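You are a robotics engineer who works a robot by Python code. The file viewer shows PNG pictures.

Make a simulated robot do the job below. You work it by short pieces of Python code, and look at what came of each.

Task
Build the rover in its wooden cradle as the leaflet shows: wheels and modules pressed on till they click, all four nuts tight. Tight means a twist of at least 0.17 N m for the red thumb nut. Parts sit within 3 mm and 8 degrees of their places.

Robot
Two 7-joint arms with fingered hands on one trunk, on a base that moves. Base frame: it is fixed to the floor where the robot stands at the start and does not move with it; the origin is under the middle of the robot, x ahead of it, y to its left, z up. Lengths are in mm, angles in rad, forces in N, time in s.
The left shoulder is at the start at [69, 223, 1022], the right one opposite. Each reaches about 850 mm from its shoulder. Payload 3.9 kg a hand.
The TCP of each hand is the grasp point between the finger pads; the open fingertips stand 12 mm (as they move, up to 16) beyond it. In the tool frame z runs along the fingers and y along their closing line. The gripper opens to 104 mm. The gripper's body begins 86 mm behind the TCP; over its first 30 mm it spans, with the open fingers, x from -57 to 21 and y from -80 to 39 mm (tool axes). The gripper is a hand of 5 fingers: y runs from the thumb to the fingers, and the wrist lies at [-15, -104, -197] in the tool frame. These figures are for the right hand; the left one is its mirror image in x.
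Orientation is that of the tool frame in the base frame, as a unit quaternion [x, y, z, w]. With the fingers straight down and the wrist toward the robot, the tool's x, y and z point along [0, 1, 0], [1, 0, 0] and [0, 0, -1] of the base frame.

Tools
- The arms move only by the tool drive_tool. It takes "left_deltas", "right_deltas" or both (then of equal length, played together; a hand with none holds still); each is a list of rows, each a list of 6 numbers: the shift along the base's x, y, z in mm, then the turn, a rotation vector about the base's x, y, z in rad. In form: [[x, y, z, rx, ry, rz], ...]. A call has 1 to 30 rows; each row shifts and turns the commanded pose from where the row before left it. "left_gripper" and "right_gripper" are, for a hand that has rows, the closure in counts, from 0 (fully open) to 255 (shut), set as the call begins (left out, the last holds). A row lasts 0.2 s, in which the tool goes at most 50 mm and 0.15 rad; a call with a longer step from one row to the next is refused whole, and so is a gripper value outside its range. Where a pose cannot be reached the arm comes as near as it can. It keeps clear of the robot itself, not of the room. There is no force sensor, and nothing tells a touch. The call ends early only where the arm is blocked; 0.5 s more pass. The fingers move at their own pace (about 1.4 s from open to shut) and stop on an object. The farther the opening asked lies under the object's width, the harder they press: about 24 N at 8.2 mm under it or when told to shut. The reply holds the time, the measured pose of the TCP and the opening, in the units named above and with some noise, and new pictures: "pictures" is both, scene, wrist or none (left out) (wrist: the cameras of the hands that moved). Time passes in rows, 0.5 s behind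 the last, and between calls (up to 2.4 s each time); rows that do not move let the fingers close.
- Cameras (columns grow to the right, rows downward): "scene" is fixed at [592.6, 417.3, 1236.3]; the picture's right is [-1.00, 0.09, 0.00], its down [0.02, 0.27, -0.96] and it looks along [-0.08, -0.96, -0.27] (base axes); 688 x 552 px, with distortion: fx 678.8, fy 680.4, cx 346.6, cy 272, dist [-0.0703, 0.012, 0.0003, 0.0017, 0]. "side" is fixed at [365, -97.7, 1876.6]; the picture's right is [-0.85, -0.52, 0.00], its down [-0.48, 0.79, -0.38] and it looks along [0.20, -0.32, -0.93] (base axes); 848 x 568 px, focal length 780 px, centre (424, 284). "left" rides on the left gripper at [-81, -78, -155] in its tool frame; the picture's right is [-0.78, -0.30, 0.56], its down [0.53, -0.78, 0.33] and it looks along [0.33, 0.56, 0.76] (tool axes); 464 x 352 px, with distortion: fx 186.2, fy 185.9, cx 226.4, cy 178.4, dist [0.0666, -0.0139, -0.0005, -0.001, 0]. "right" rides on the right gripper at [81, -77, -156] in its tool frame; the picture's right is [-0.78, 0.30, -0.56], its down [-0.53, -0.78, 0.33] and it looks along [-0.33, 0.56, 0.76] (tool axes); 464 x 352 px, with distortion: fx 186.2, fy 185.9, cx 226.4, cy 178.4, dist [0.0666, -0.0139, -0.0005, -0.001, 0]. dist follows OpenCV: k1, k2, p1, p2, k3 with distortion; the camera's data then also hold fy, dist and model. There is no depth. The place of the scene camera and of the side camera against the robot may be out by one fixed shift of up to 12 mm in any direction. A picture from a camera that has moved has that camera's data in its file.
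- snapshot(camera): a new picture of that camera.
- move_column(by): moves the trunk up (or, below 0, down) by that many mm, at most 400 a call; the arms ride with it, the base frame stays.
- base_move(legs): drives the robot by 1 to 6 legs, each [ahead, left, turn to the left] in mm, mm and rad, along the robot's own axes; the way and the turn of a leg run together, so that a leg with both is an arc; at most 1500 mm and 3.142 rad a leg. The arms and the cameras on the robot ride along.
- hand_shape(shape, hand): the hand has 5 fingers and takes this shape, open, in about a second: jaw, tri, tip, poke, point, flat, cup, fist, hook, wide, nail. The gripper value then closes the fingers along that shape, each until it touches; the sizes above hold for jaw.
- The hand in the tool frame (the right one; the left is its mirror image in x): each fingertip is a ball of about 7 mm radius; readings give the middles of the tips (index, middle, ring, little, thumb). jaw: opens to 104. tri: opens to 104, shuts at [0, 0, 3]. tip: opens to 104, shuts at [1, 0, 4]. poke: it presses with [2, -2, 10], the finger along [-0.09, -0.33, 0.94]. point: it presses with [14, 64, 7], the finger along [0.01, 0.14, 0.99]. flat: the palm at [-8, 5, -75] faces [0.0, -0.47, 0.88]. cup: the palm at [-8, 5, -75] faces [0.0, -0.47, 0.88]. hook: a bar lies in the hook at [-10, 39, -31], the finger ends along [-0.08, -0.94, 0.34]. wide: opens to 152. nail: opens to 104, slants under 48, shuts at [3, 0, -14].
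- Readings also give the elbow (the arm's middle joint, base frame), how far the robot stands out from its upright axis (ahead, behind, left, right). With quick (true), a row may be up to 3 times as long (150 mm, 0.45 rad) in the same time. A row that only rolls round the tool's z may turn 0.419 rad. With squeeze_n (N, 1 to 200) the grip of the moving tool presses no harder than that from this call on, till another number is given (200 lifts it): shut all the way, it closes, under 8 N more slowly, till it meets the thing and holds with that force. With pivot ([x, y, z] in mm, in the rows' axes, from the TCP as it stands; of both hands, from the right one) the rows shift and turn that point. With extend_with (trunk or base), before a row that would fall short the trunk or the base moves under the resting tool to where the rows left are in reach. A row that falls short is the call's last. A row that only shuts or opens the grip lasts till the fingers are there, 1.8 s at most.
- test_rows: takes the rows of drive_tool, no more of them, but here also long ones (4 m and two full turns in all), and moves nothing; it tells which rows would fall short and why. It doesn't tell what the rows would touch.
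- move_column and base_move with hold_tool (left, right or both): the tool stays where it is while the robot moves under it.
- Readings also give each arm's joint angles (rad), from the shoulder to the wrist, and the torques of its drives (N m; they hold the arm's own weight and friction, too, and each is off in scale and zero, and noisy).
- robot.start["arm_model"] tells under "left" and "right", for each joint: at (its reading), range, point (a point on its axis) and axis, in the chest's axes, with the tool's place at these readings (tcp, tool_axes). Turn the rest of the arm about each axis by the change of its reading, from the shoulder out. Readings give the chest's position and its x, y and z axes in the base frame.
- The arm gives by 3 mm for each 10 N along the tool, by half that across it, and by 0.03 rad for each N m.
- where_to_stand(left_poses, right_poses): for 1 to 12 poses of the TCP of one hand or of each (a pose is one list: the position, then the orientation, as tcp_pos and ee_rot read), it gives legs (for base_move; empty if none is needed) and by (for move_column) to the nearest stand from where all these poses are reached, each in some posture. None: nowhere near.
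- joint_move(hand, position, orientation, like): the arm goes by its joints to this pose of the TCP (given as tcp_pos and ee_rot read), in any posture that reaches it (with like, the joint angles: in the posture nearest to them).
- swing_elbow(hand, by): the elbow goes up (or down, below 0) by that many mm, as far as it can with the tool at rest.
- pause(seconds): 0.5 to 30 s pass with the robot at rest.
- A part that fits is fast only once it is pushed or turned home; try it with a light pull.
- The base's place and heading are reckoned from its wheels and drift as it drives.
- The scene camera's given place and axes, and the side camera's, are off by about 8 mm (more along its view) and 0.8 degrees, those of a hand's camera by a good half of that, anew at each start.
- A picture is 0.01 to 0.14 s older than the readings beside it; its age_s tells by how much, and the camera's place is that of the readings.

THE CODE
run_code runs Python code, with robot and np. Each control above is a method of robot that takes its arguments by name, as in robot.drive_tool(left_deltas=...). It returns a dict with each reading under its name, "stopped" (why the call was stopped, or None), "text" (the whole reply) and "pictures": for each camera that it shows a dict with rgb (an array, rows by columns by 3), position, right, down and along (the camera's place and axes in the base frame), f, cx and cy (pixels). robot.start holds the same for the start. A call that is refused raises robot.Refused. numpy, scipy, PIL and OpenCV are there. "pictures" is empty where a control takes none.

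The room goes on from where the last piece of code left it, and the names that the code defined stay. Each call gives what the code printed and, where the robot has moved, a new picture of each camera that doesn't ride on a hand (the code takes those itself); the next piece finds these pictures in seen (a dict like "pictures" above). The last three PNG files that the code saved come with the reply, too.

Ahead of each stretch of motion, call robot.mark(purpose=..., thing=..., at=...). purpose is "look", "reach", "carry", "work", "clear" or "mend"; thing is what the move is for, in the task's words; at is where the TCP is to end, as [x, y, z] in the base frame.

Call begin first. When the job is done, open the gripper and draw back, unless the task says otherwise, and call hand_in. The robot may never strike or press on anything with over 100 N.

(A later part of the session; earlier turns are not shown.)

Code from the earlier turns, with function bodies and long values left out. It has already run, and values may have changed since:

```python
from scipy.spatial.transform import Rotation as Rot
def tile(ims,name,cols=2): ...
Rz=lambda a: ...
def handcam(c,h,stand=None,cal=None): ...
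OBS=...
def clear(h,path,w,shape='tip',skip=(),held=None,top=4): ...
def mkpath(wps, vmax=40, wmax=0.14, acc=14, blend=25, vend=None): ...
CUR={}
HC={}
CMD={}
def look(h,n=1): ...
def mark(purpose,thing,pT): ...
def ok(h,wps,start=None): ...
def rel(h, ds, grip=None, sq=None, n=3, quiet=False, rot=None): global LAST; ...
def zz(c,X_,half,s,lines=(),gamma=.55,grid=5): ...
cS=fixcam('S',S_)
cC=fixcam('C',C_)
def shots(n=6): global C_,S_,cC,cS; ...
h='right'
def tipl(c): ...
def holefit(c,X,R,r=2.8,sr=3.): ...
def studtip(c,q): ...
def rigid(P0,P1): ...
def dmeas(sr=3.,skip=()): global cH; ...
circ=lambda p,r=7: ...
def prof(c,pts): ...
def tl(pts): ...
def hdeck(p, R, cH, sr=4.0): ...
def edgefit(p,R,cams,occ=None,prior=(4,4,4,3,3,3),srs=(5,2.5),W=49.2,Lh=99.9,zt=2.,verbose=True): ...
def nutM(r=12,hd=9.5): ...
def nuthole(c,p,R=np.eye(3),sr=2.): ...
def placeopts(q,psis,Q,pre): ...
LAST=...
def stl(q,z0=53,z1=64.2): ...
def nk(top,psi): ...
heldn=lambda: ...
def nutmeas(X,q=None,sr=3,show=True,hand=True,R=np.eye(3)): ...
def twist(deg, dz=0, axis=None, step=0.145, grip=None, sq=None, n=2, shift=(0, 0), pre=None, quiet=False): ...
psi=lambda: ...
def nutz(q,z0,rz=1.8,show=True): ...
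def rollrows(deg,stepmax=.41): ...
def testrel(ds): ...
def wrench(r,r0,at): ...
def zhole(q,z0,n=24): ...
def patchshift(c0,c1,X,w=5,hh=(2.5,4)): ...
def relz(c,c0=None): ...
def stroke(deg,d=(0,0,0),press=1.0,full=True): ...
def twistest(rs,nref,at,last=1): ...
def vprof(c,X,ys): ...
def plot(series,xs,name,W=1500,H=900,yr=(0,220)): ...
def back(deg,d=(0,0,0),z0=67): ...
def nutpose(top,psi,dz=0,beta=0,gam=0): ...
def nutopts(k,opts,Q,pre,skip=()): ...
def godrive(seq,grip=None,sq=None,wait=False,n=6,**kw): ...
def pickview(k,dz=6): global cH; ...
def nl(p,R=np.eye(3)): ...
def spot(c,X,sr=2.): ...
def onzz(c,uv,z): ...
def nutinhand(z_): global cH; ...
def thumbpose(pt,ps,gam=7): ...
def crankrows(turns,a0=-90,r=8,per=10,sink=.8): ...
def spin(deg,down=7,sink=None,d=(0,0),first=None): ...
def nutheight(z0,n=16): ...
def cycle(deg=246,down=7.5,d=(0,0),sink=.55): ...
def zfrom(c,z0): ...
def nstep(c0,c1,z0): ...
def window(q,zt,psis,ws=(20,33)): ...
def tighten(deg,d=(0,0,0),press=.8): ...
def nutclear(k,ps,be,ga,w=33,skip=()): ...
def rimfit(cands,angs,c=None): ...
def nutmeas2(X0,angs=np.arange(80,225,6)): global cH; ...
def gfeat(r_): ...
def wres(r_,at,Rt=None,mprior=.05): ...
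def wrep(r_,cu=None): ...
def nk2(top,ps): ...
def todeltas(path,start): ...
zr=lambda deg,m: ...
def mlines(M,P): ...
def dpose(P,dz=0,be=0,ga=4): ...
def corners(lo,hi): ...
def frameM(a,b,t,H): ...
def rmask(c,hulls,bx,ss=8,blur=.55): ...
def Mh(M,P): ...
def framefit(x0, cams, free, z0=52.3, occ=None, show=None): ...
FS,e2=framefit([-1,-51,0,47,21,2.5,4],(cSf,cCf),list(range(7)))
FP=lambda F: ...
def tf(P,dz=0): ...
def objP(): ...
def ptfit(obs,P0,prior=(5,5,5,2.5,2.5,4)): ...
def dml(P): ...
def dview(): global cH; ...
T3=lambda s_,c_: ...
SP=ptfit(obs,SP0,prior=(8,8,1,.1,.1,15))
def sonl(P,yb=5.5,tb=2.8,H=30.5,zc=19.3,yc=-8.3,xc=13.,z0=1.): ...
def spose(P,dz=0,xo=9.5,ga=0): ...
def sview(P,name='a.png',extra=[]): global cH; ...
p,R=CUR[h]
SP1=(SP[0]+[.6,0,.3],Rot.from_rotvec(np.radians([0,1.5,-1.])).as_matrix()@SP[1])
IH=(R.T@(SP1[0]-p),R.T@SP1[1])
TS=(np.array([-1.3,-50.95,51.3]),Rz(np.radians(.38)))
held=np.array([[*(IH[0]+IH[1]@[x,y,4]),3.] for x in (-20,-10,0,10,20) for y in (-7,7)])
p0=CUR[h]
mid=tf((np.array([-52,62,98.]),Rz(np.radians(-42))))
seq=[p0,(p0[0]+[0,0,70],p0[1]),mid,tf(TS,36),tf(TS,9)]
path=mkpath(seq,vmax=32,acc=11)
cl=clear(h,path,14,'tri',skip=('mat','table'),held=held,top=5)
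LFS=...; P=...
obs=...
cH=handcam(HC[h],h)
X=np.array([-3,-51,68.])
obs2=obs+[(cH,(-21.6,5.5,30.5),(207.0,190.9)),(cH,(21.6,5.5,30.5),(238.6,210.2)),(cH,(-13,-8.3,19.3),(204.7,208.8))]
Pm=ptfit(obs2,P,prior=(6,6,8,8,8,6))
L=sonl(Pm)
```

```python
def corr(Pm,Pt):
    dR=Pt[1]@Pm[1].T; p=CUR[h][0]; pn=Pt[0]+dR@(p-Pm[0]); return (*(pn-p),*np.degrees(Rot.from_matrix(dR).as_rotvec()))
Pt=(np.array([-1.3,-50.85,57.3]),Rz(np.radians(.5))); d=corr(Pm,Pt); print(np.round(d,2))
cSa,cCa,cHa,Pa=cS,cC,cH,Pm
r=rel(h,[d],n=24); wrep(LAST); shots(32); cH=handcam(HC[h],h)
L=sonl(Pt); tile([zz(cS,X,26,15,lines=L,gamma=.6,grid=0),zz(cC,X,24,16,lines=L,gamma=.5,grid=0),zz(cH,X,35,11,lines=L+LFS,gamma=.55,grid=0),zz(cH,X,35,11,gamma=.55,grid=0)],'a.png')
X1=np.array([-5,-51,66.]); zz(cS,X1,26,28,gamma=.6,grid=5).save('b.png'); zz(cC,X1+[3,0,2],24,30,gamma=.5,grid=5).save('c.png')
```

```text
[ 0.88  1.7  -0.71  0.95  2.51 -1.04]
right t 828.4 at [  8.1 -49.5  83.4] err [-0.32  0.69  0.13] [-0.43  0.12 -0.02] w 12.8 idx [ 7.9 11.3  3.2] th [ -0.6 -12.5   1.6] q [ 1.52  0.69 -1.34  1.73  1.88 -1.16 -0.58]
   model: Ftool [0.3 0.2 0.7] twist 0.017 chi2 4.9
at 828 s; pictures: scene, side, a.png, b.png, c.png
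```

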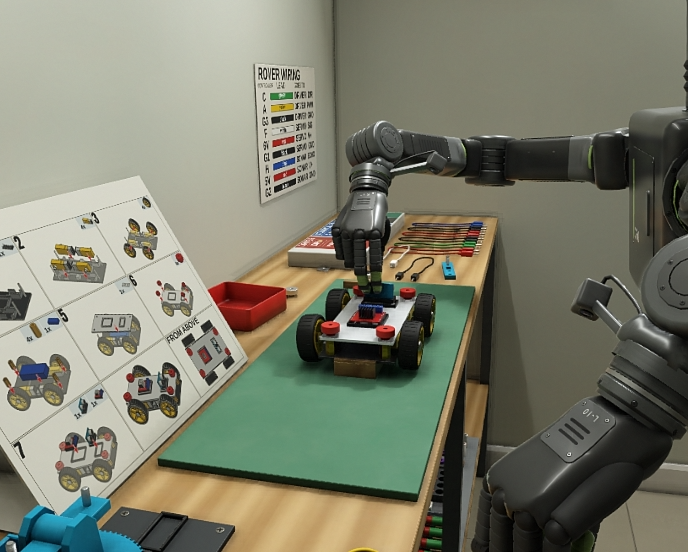

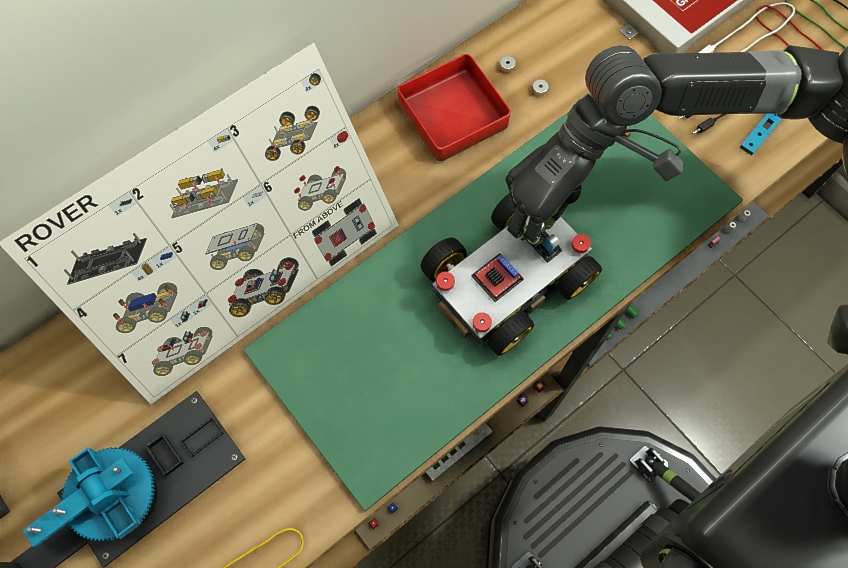

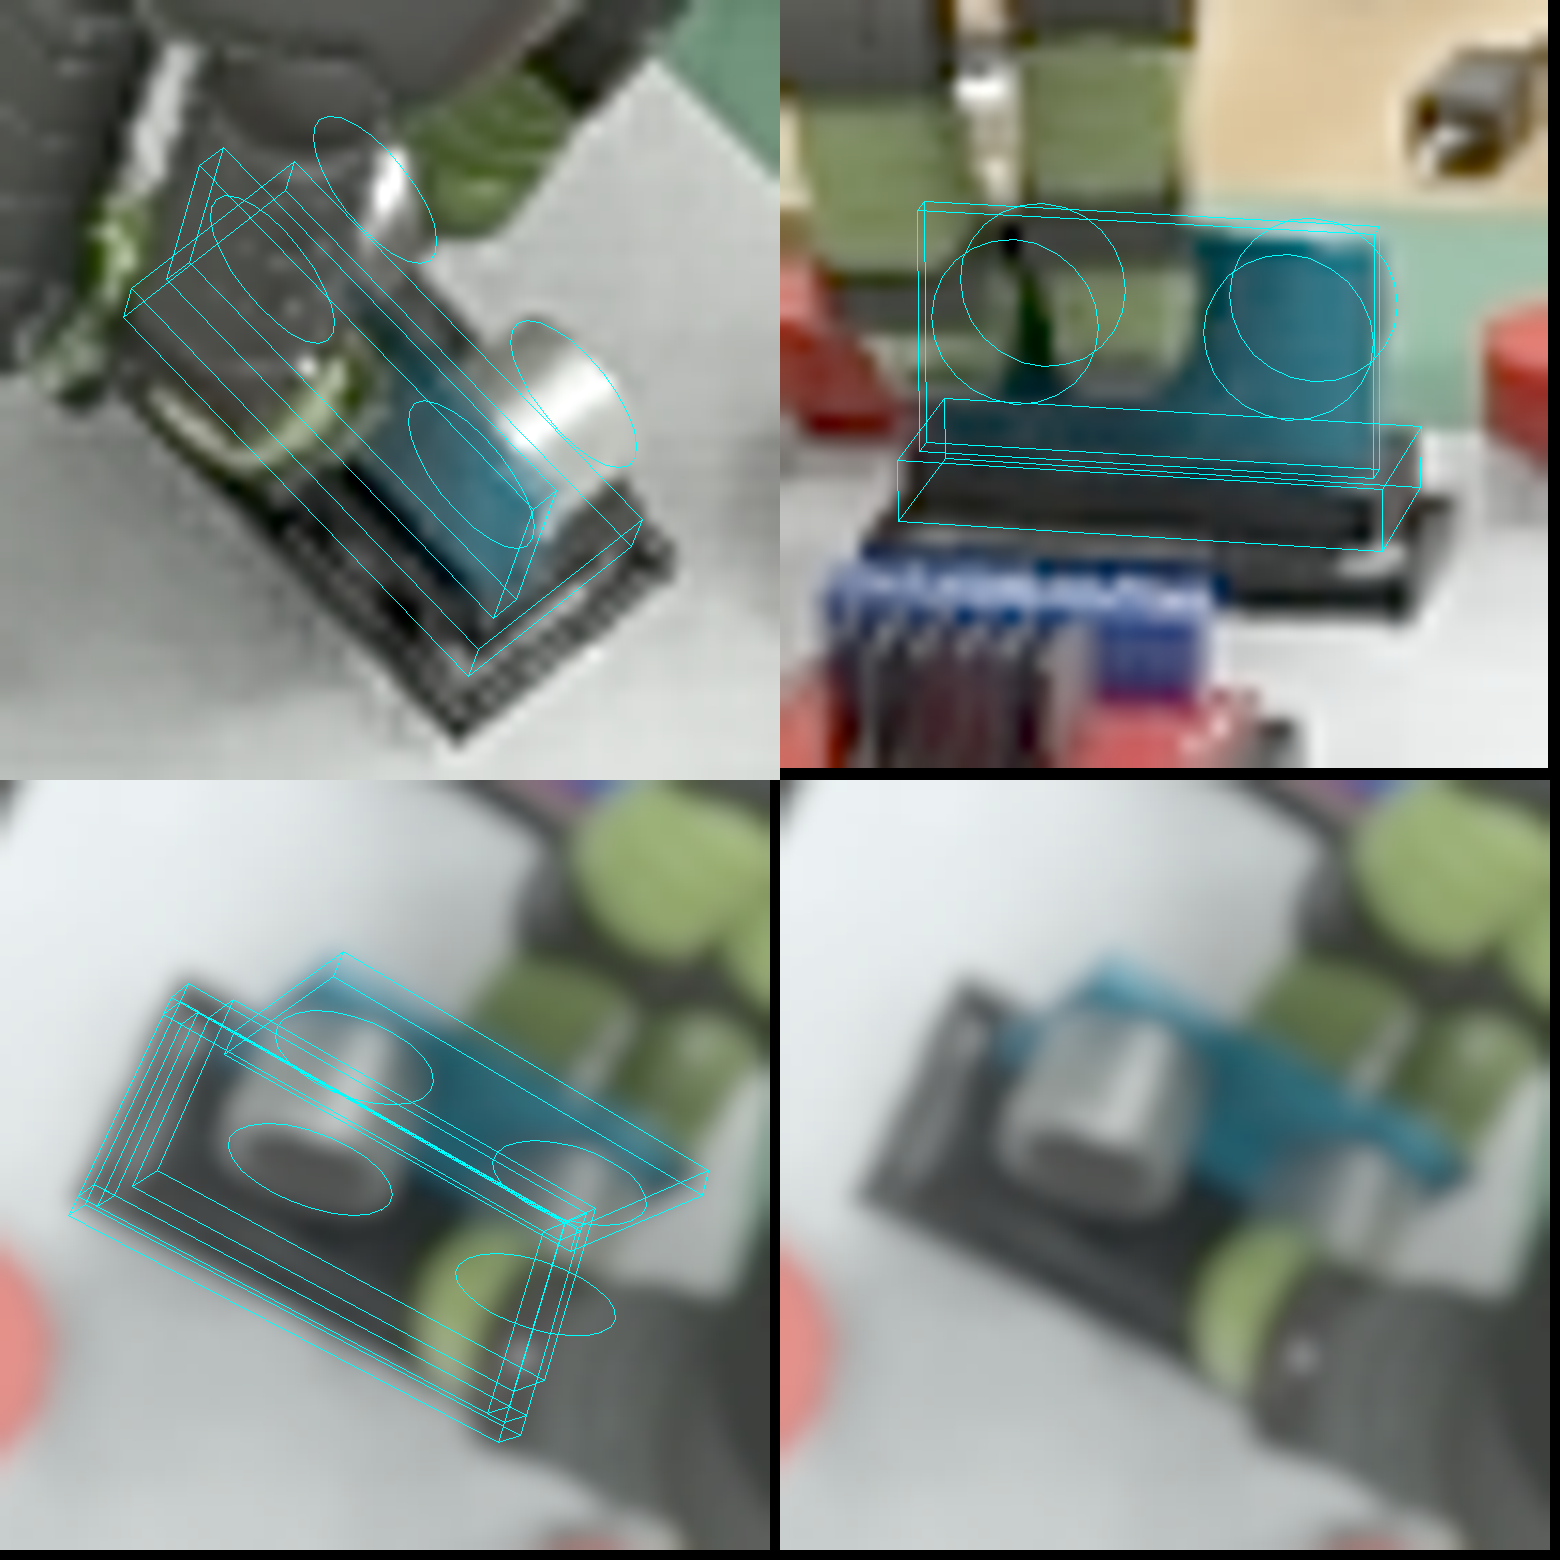

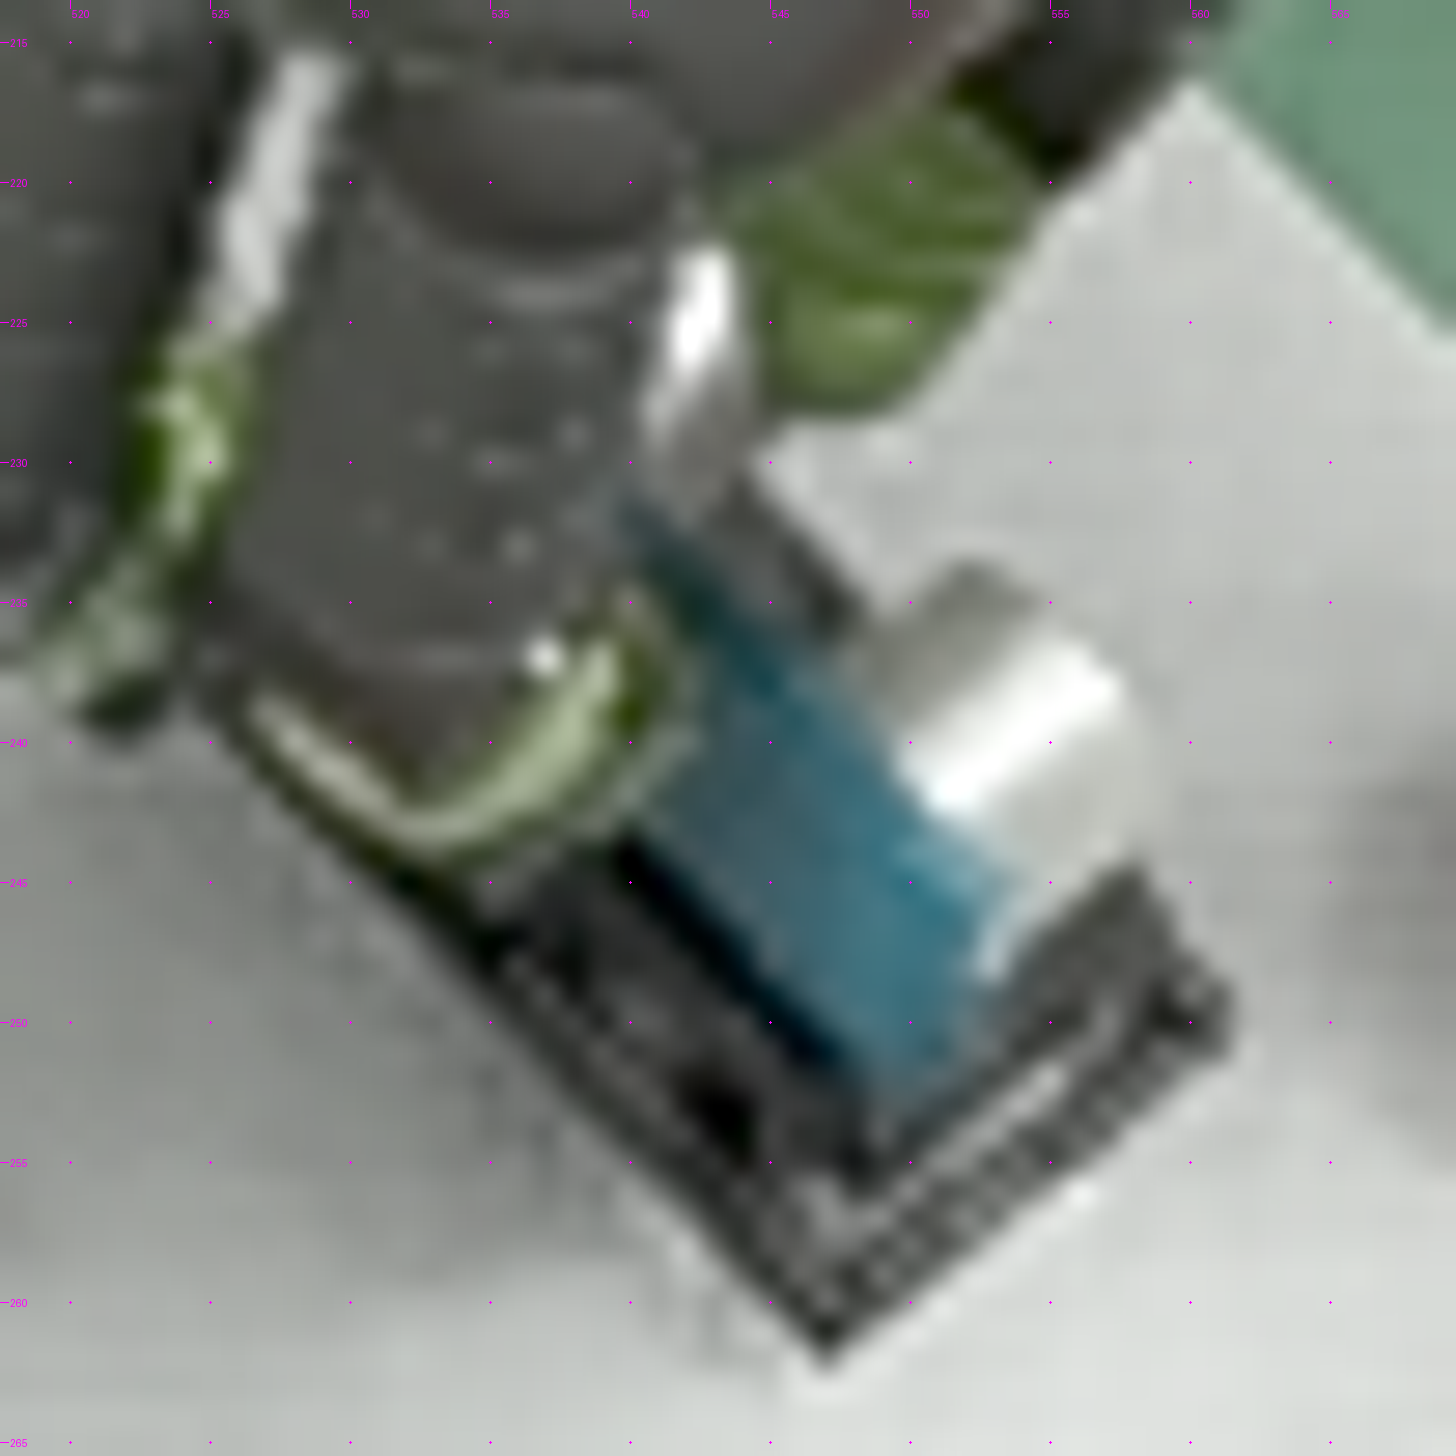

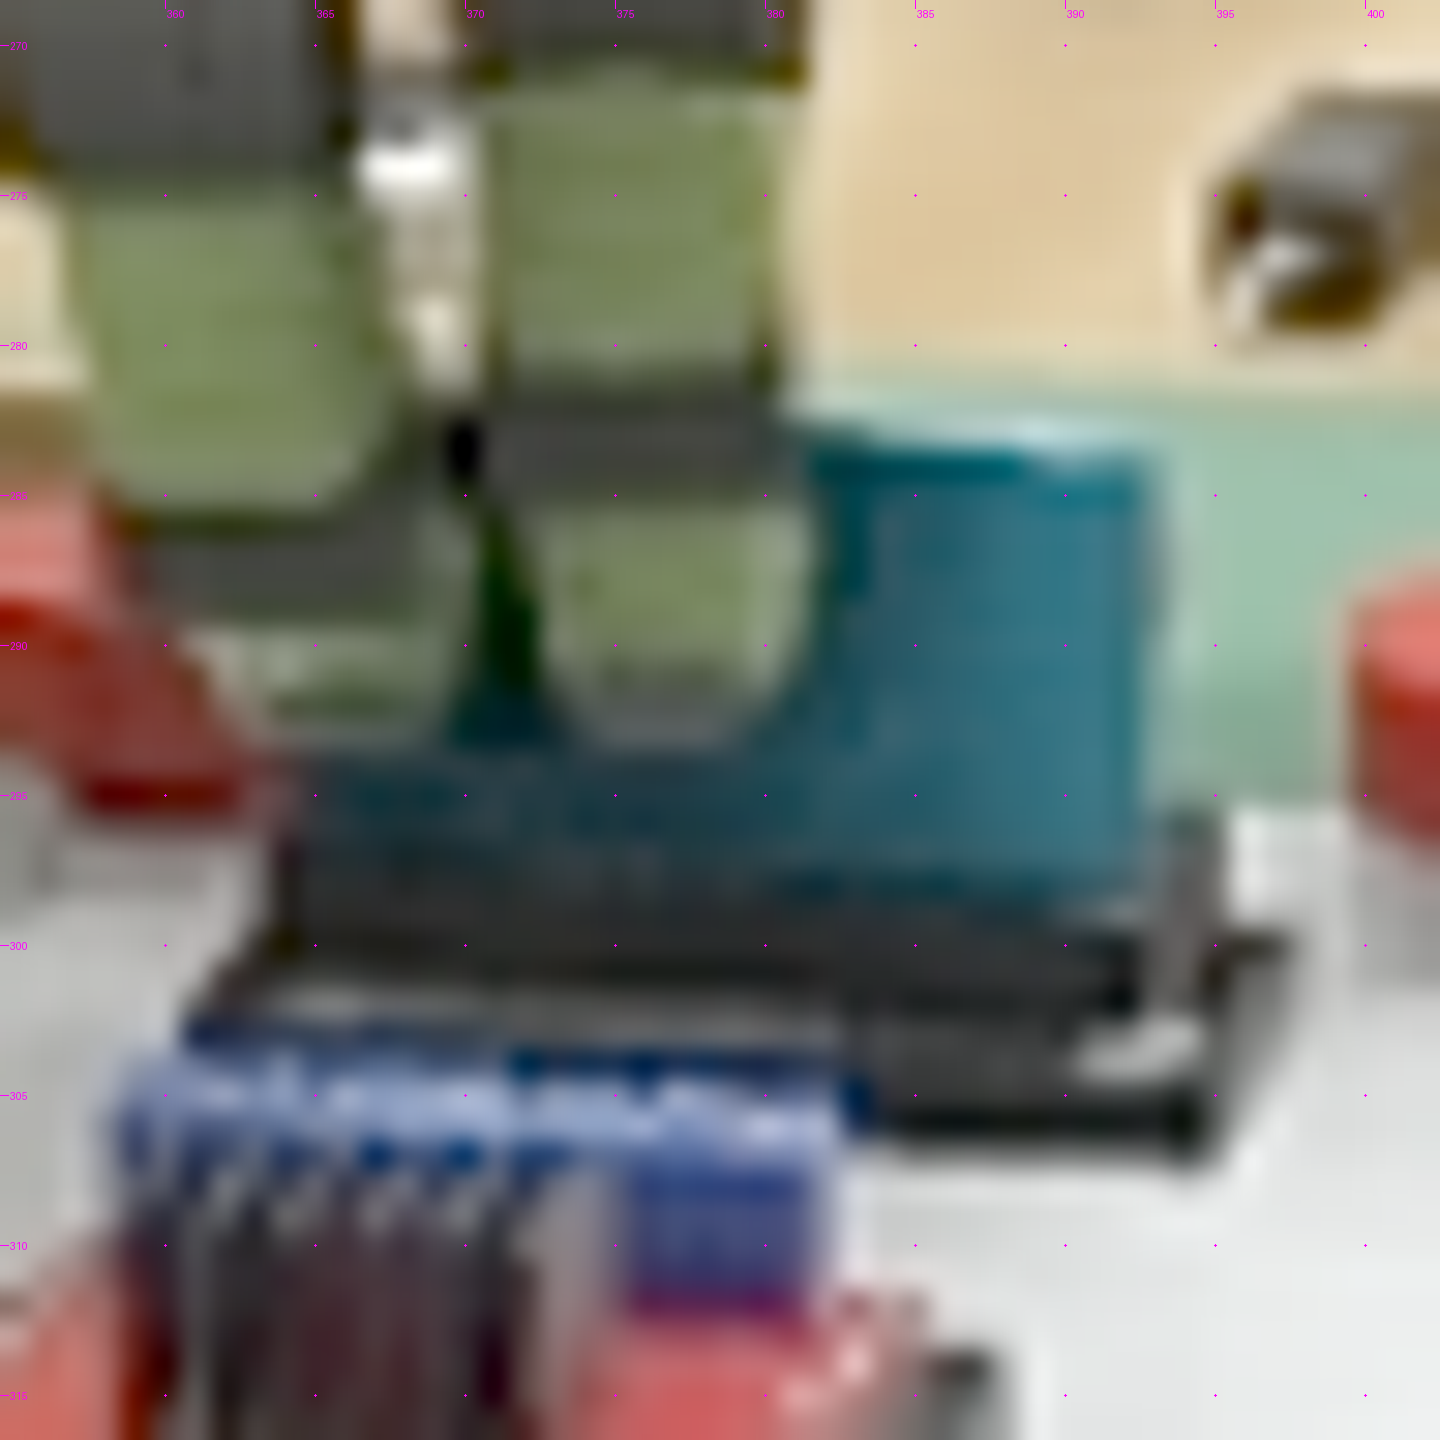

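```python
import inspect
print(CUR['right'],CMD['right'])
wrep(LAST)
print(Pt,TS,FS)
```

```text
(array([  8.09, -49.47,  83.45]), array([[-1.  , -0.  , -0.04],
       [-0.  ,  1.  ,  0.04],
       [ 0.04,  0.04, -1.  ]])) (array([  8.41, -50.16,  83.32]), array([[-1.  , -0.  , -0.04],
       [-0.01,  1.  ,  0.04],
       [ 0.04,  0.05, -1.  ]]))
   model: Ftool [0.3 0.2 0.7] twist 0.017 chi2 4.9
(array([ -1.3 , -50.85,  57.3 ]), array([[ 1.  , -0.01,  0.  ],
       [ 0.01,  1.  ,  0.  ],
       [ 0.  ,  0.  ,  1.  ]])) (array([ -1.3 , -50.95,  51.3 ]), array([[ 1.  , -0.01,  0.  ],
       [ 0.01,  1.  ,  0.  ],
       [ 0.  ,  0.  ,  1.  ]])) [ -1.35 -50.92   0.39  47.72  21.85   2.18   4.43]
at 828 s; pictures: none, as the robot has not moved
```

```python
sview(Pt,'a.png',LFS)
tile([zz(cS,np.array([-1.3,-51,62]),32,14,lines=LFS,gamma=.7,grid=0),zz(cS,np.array([-1.3,-51,62]),32,14,gamma=.7,grid=0),zz(cC,np.array([-1.3,-51,62]),32,14,lines=LFS,gamma=.6,grid=0),zz(cC,np.array([-1.3,-51,62]),32,14,gamma=.6,grid=0)],'b.png')
```

```text
at 828 s; pictures: a.png, b.png
```

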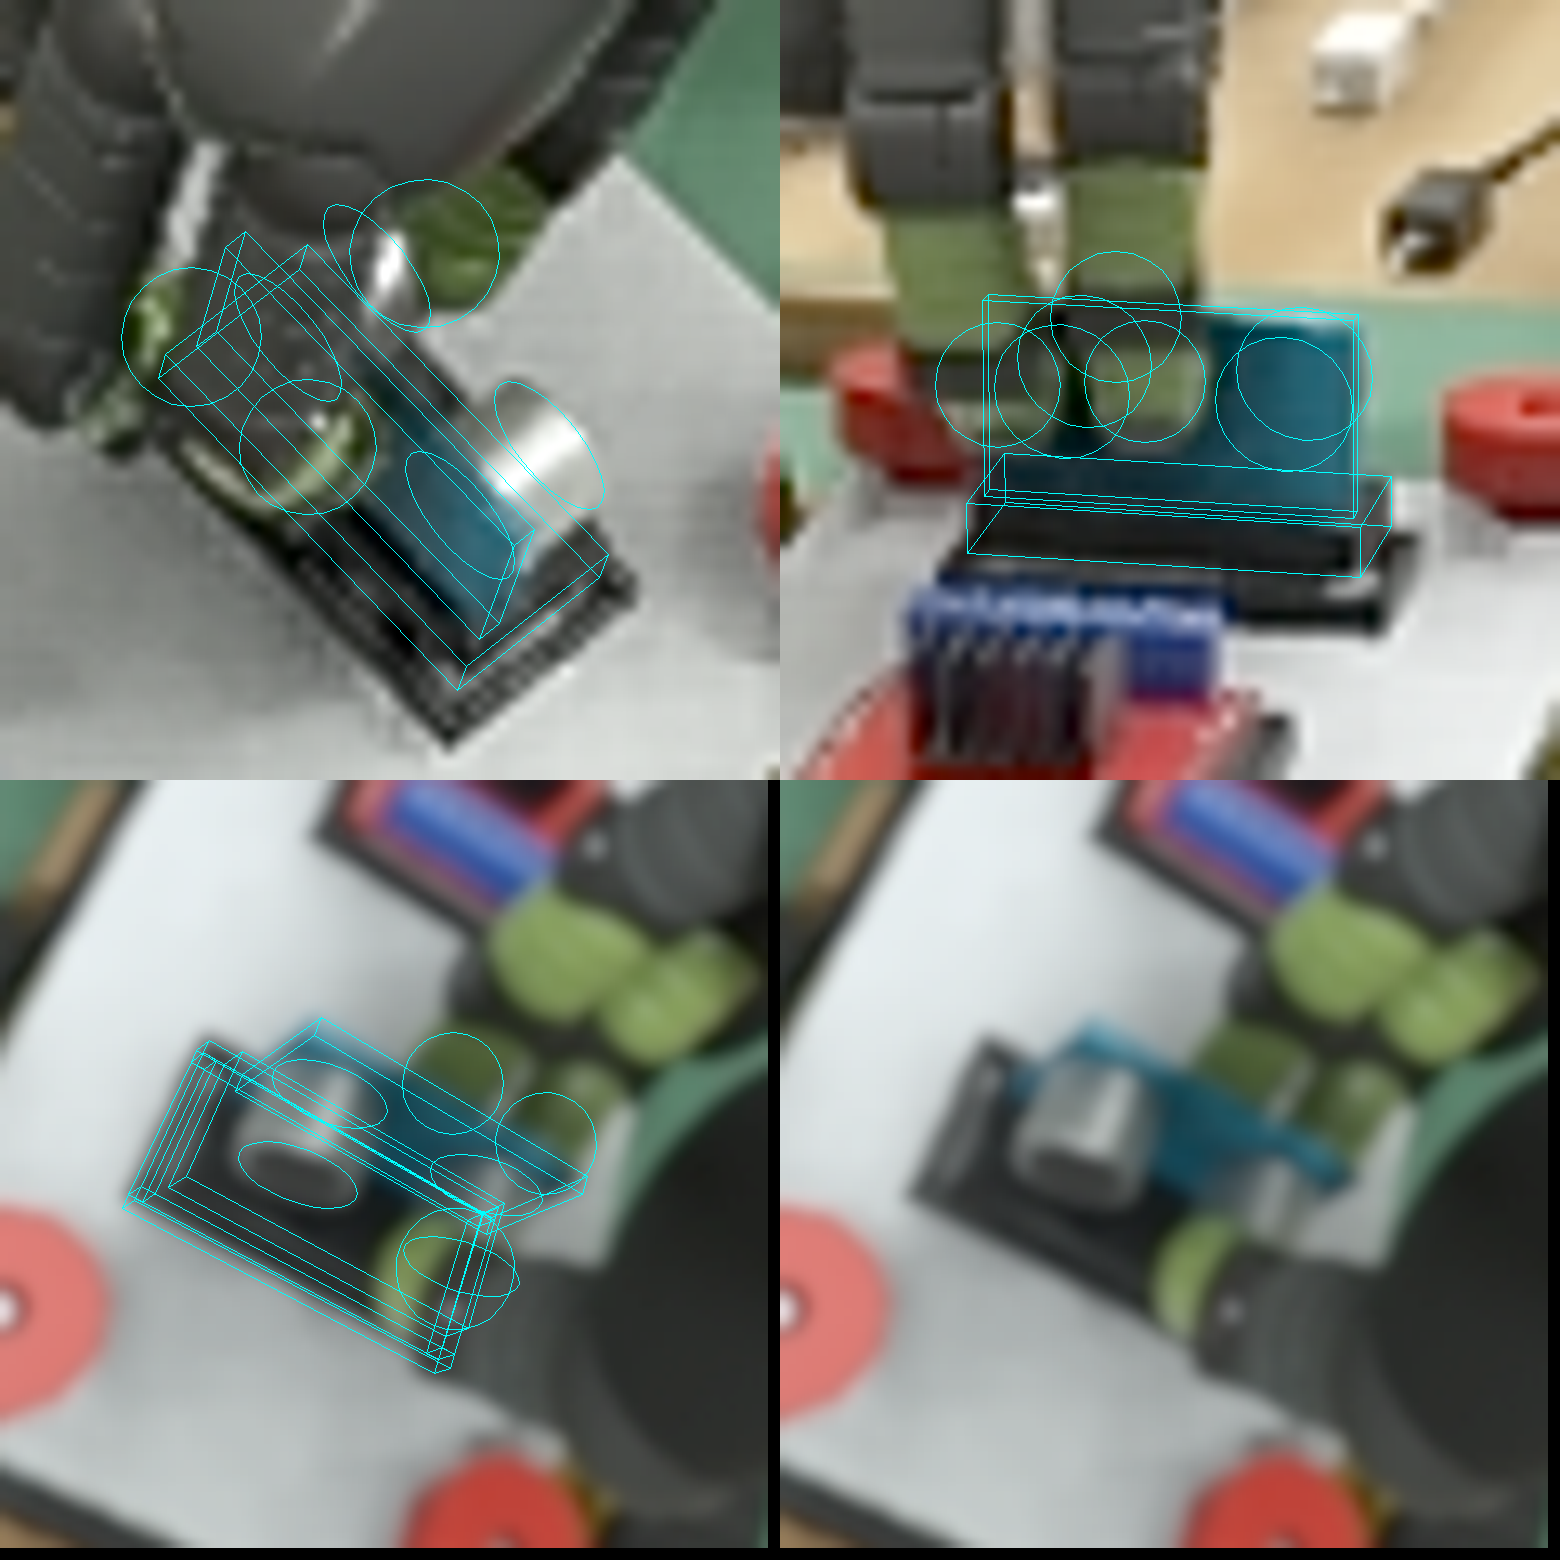

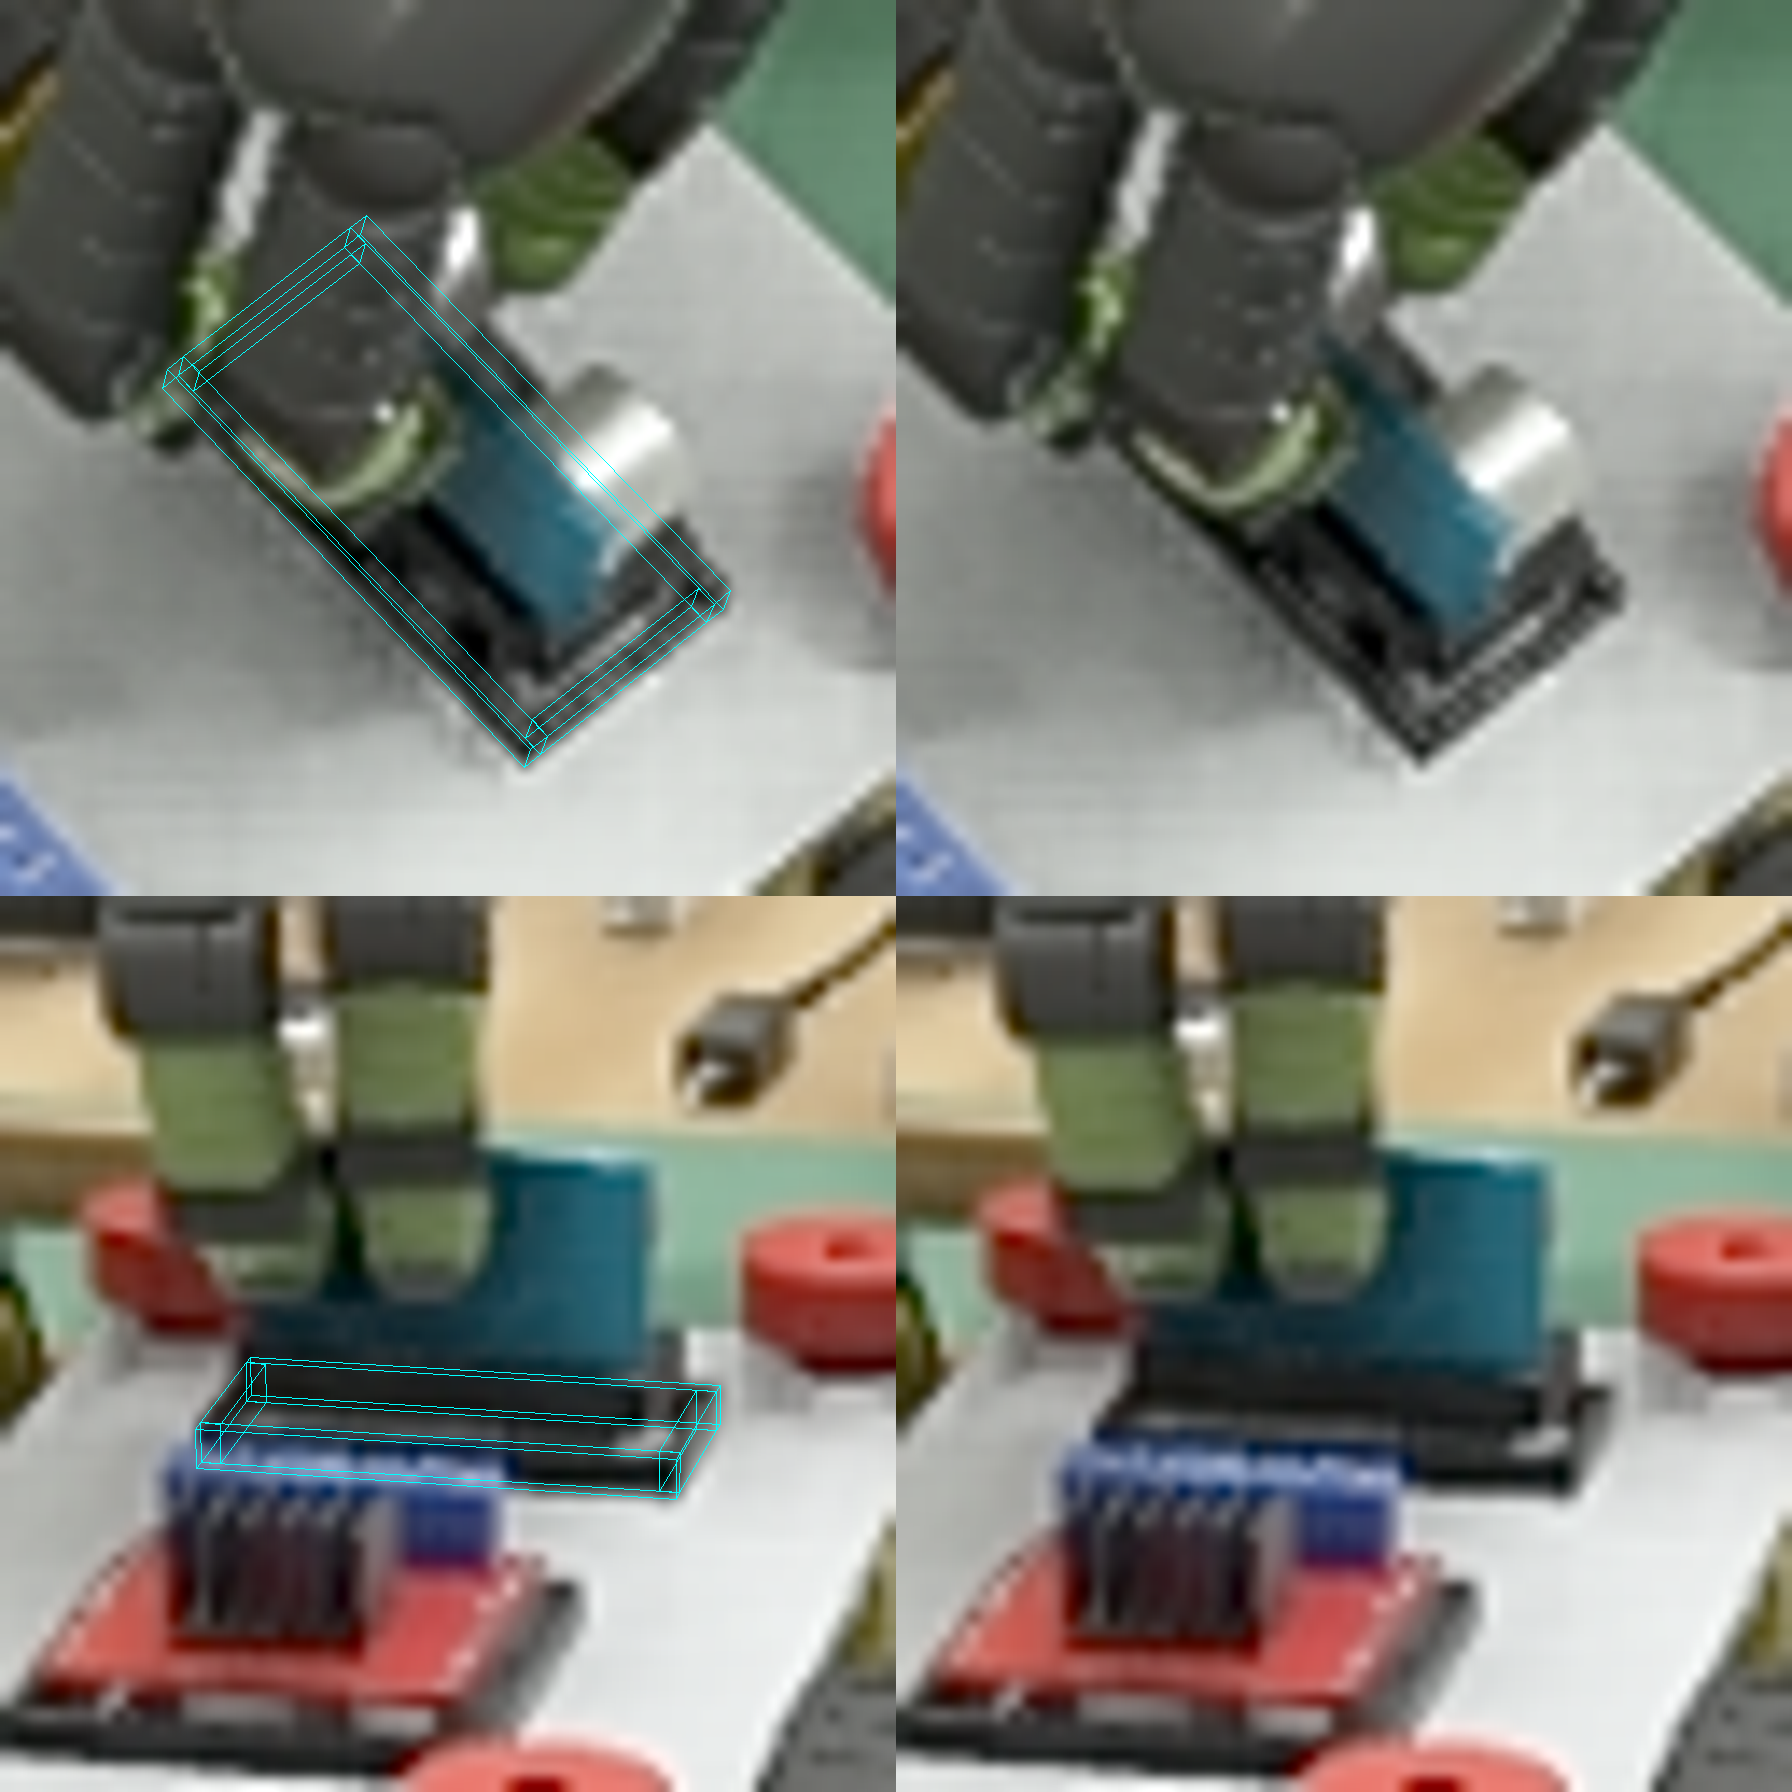

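```python
mark('carry','sonar module',CUR[h][0]+[0,.8,-5])
rel(h,[(0,0.8,-0.5),(0,0,-2.0),(0,0,-2.2)]); wrep(LAST)
P=(Pt[0]+[0,0,-4.7],Pt[1]); sview(P,'a.png',LFS)
tile([zz(cS,np.array([-1.3,-51,62]),32,14,lines=sonl(P),gamma=.7,grid=0),zz(cS,np.array([-1.3,-51,62]),32,14,gamma=.7,grid=0),zz(cC,np.array([-1.3,-51,62]),32,14,lines=sonl(P),gamma=.6,grid=0),zz(cC,np.array([-1.3,-51,62]),32,14,gamma=.6,grid=0)],'b.png')
```

```text
right t 829.4 at [  8.9 -50.1  80.4] err [ 0.53 -0.74  1.8 ] [-0.27 -0.13 -0.12] w 13.0 idx [ 7.9 11.3  3.2] th [ -0.1 -14.2   1.7] q [ 1.52  0.69 -1.34  1.73  1.88 -1.15 -0.58]
   model: Ftool [-0.4  0.4  3.6] twist 0.055 chi2 6.8
at 829 s; pictures: scene, side, a.png, b.png
```

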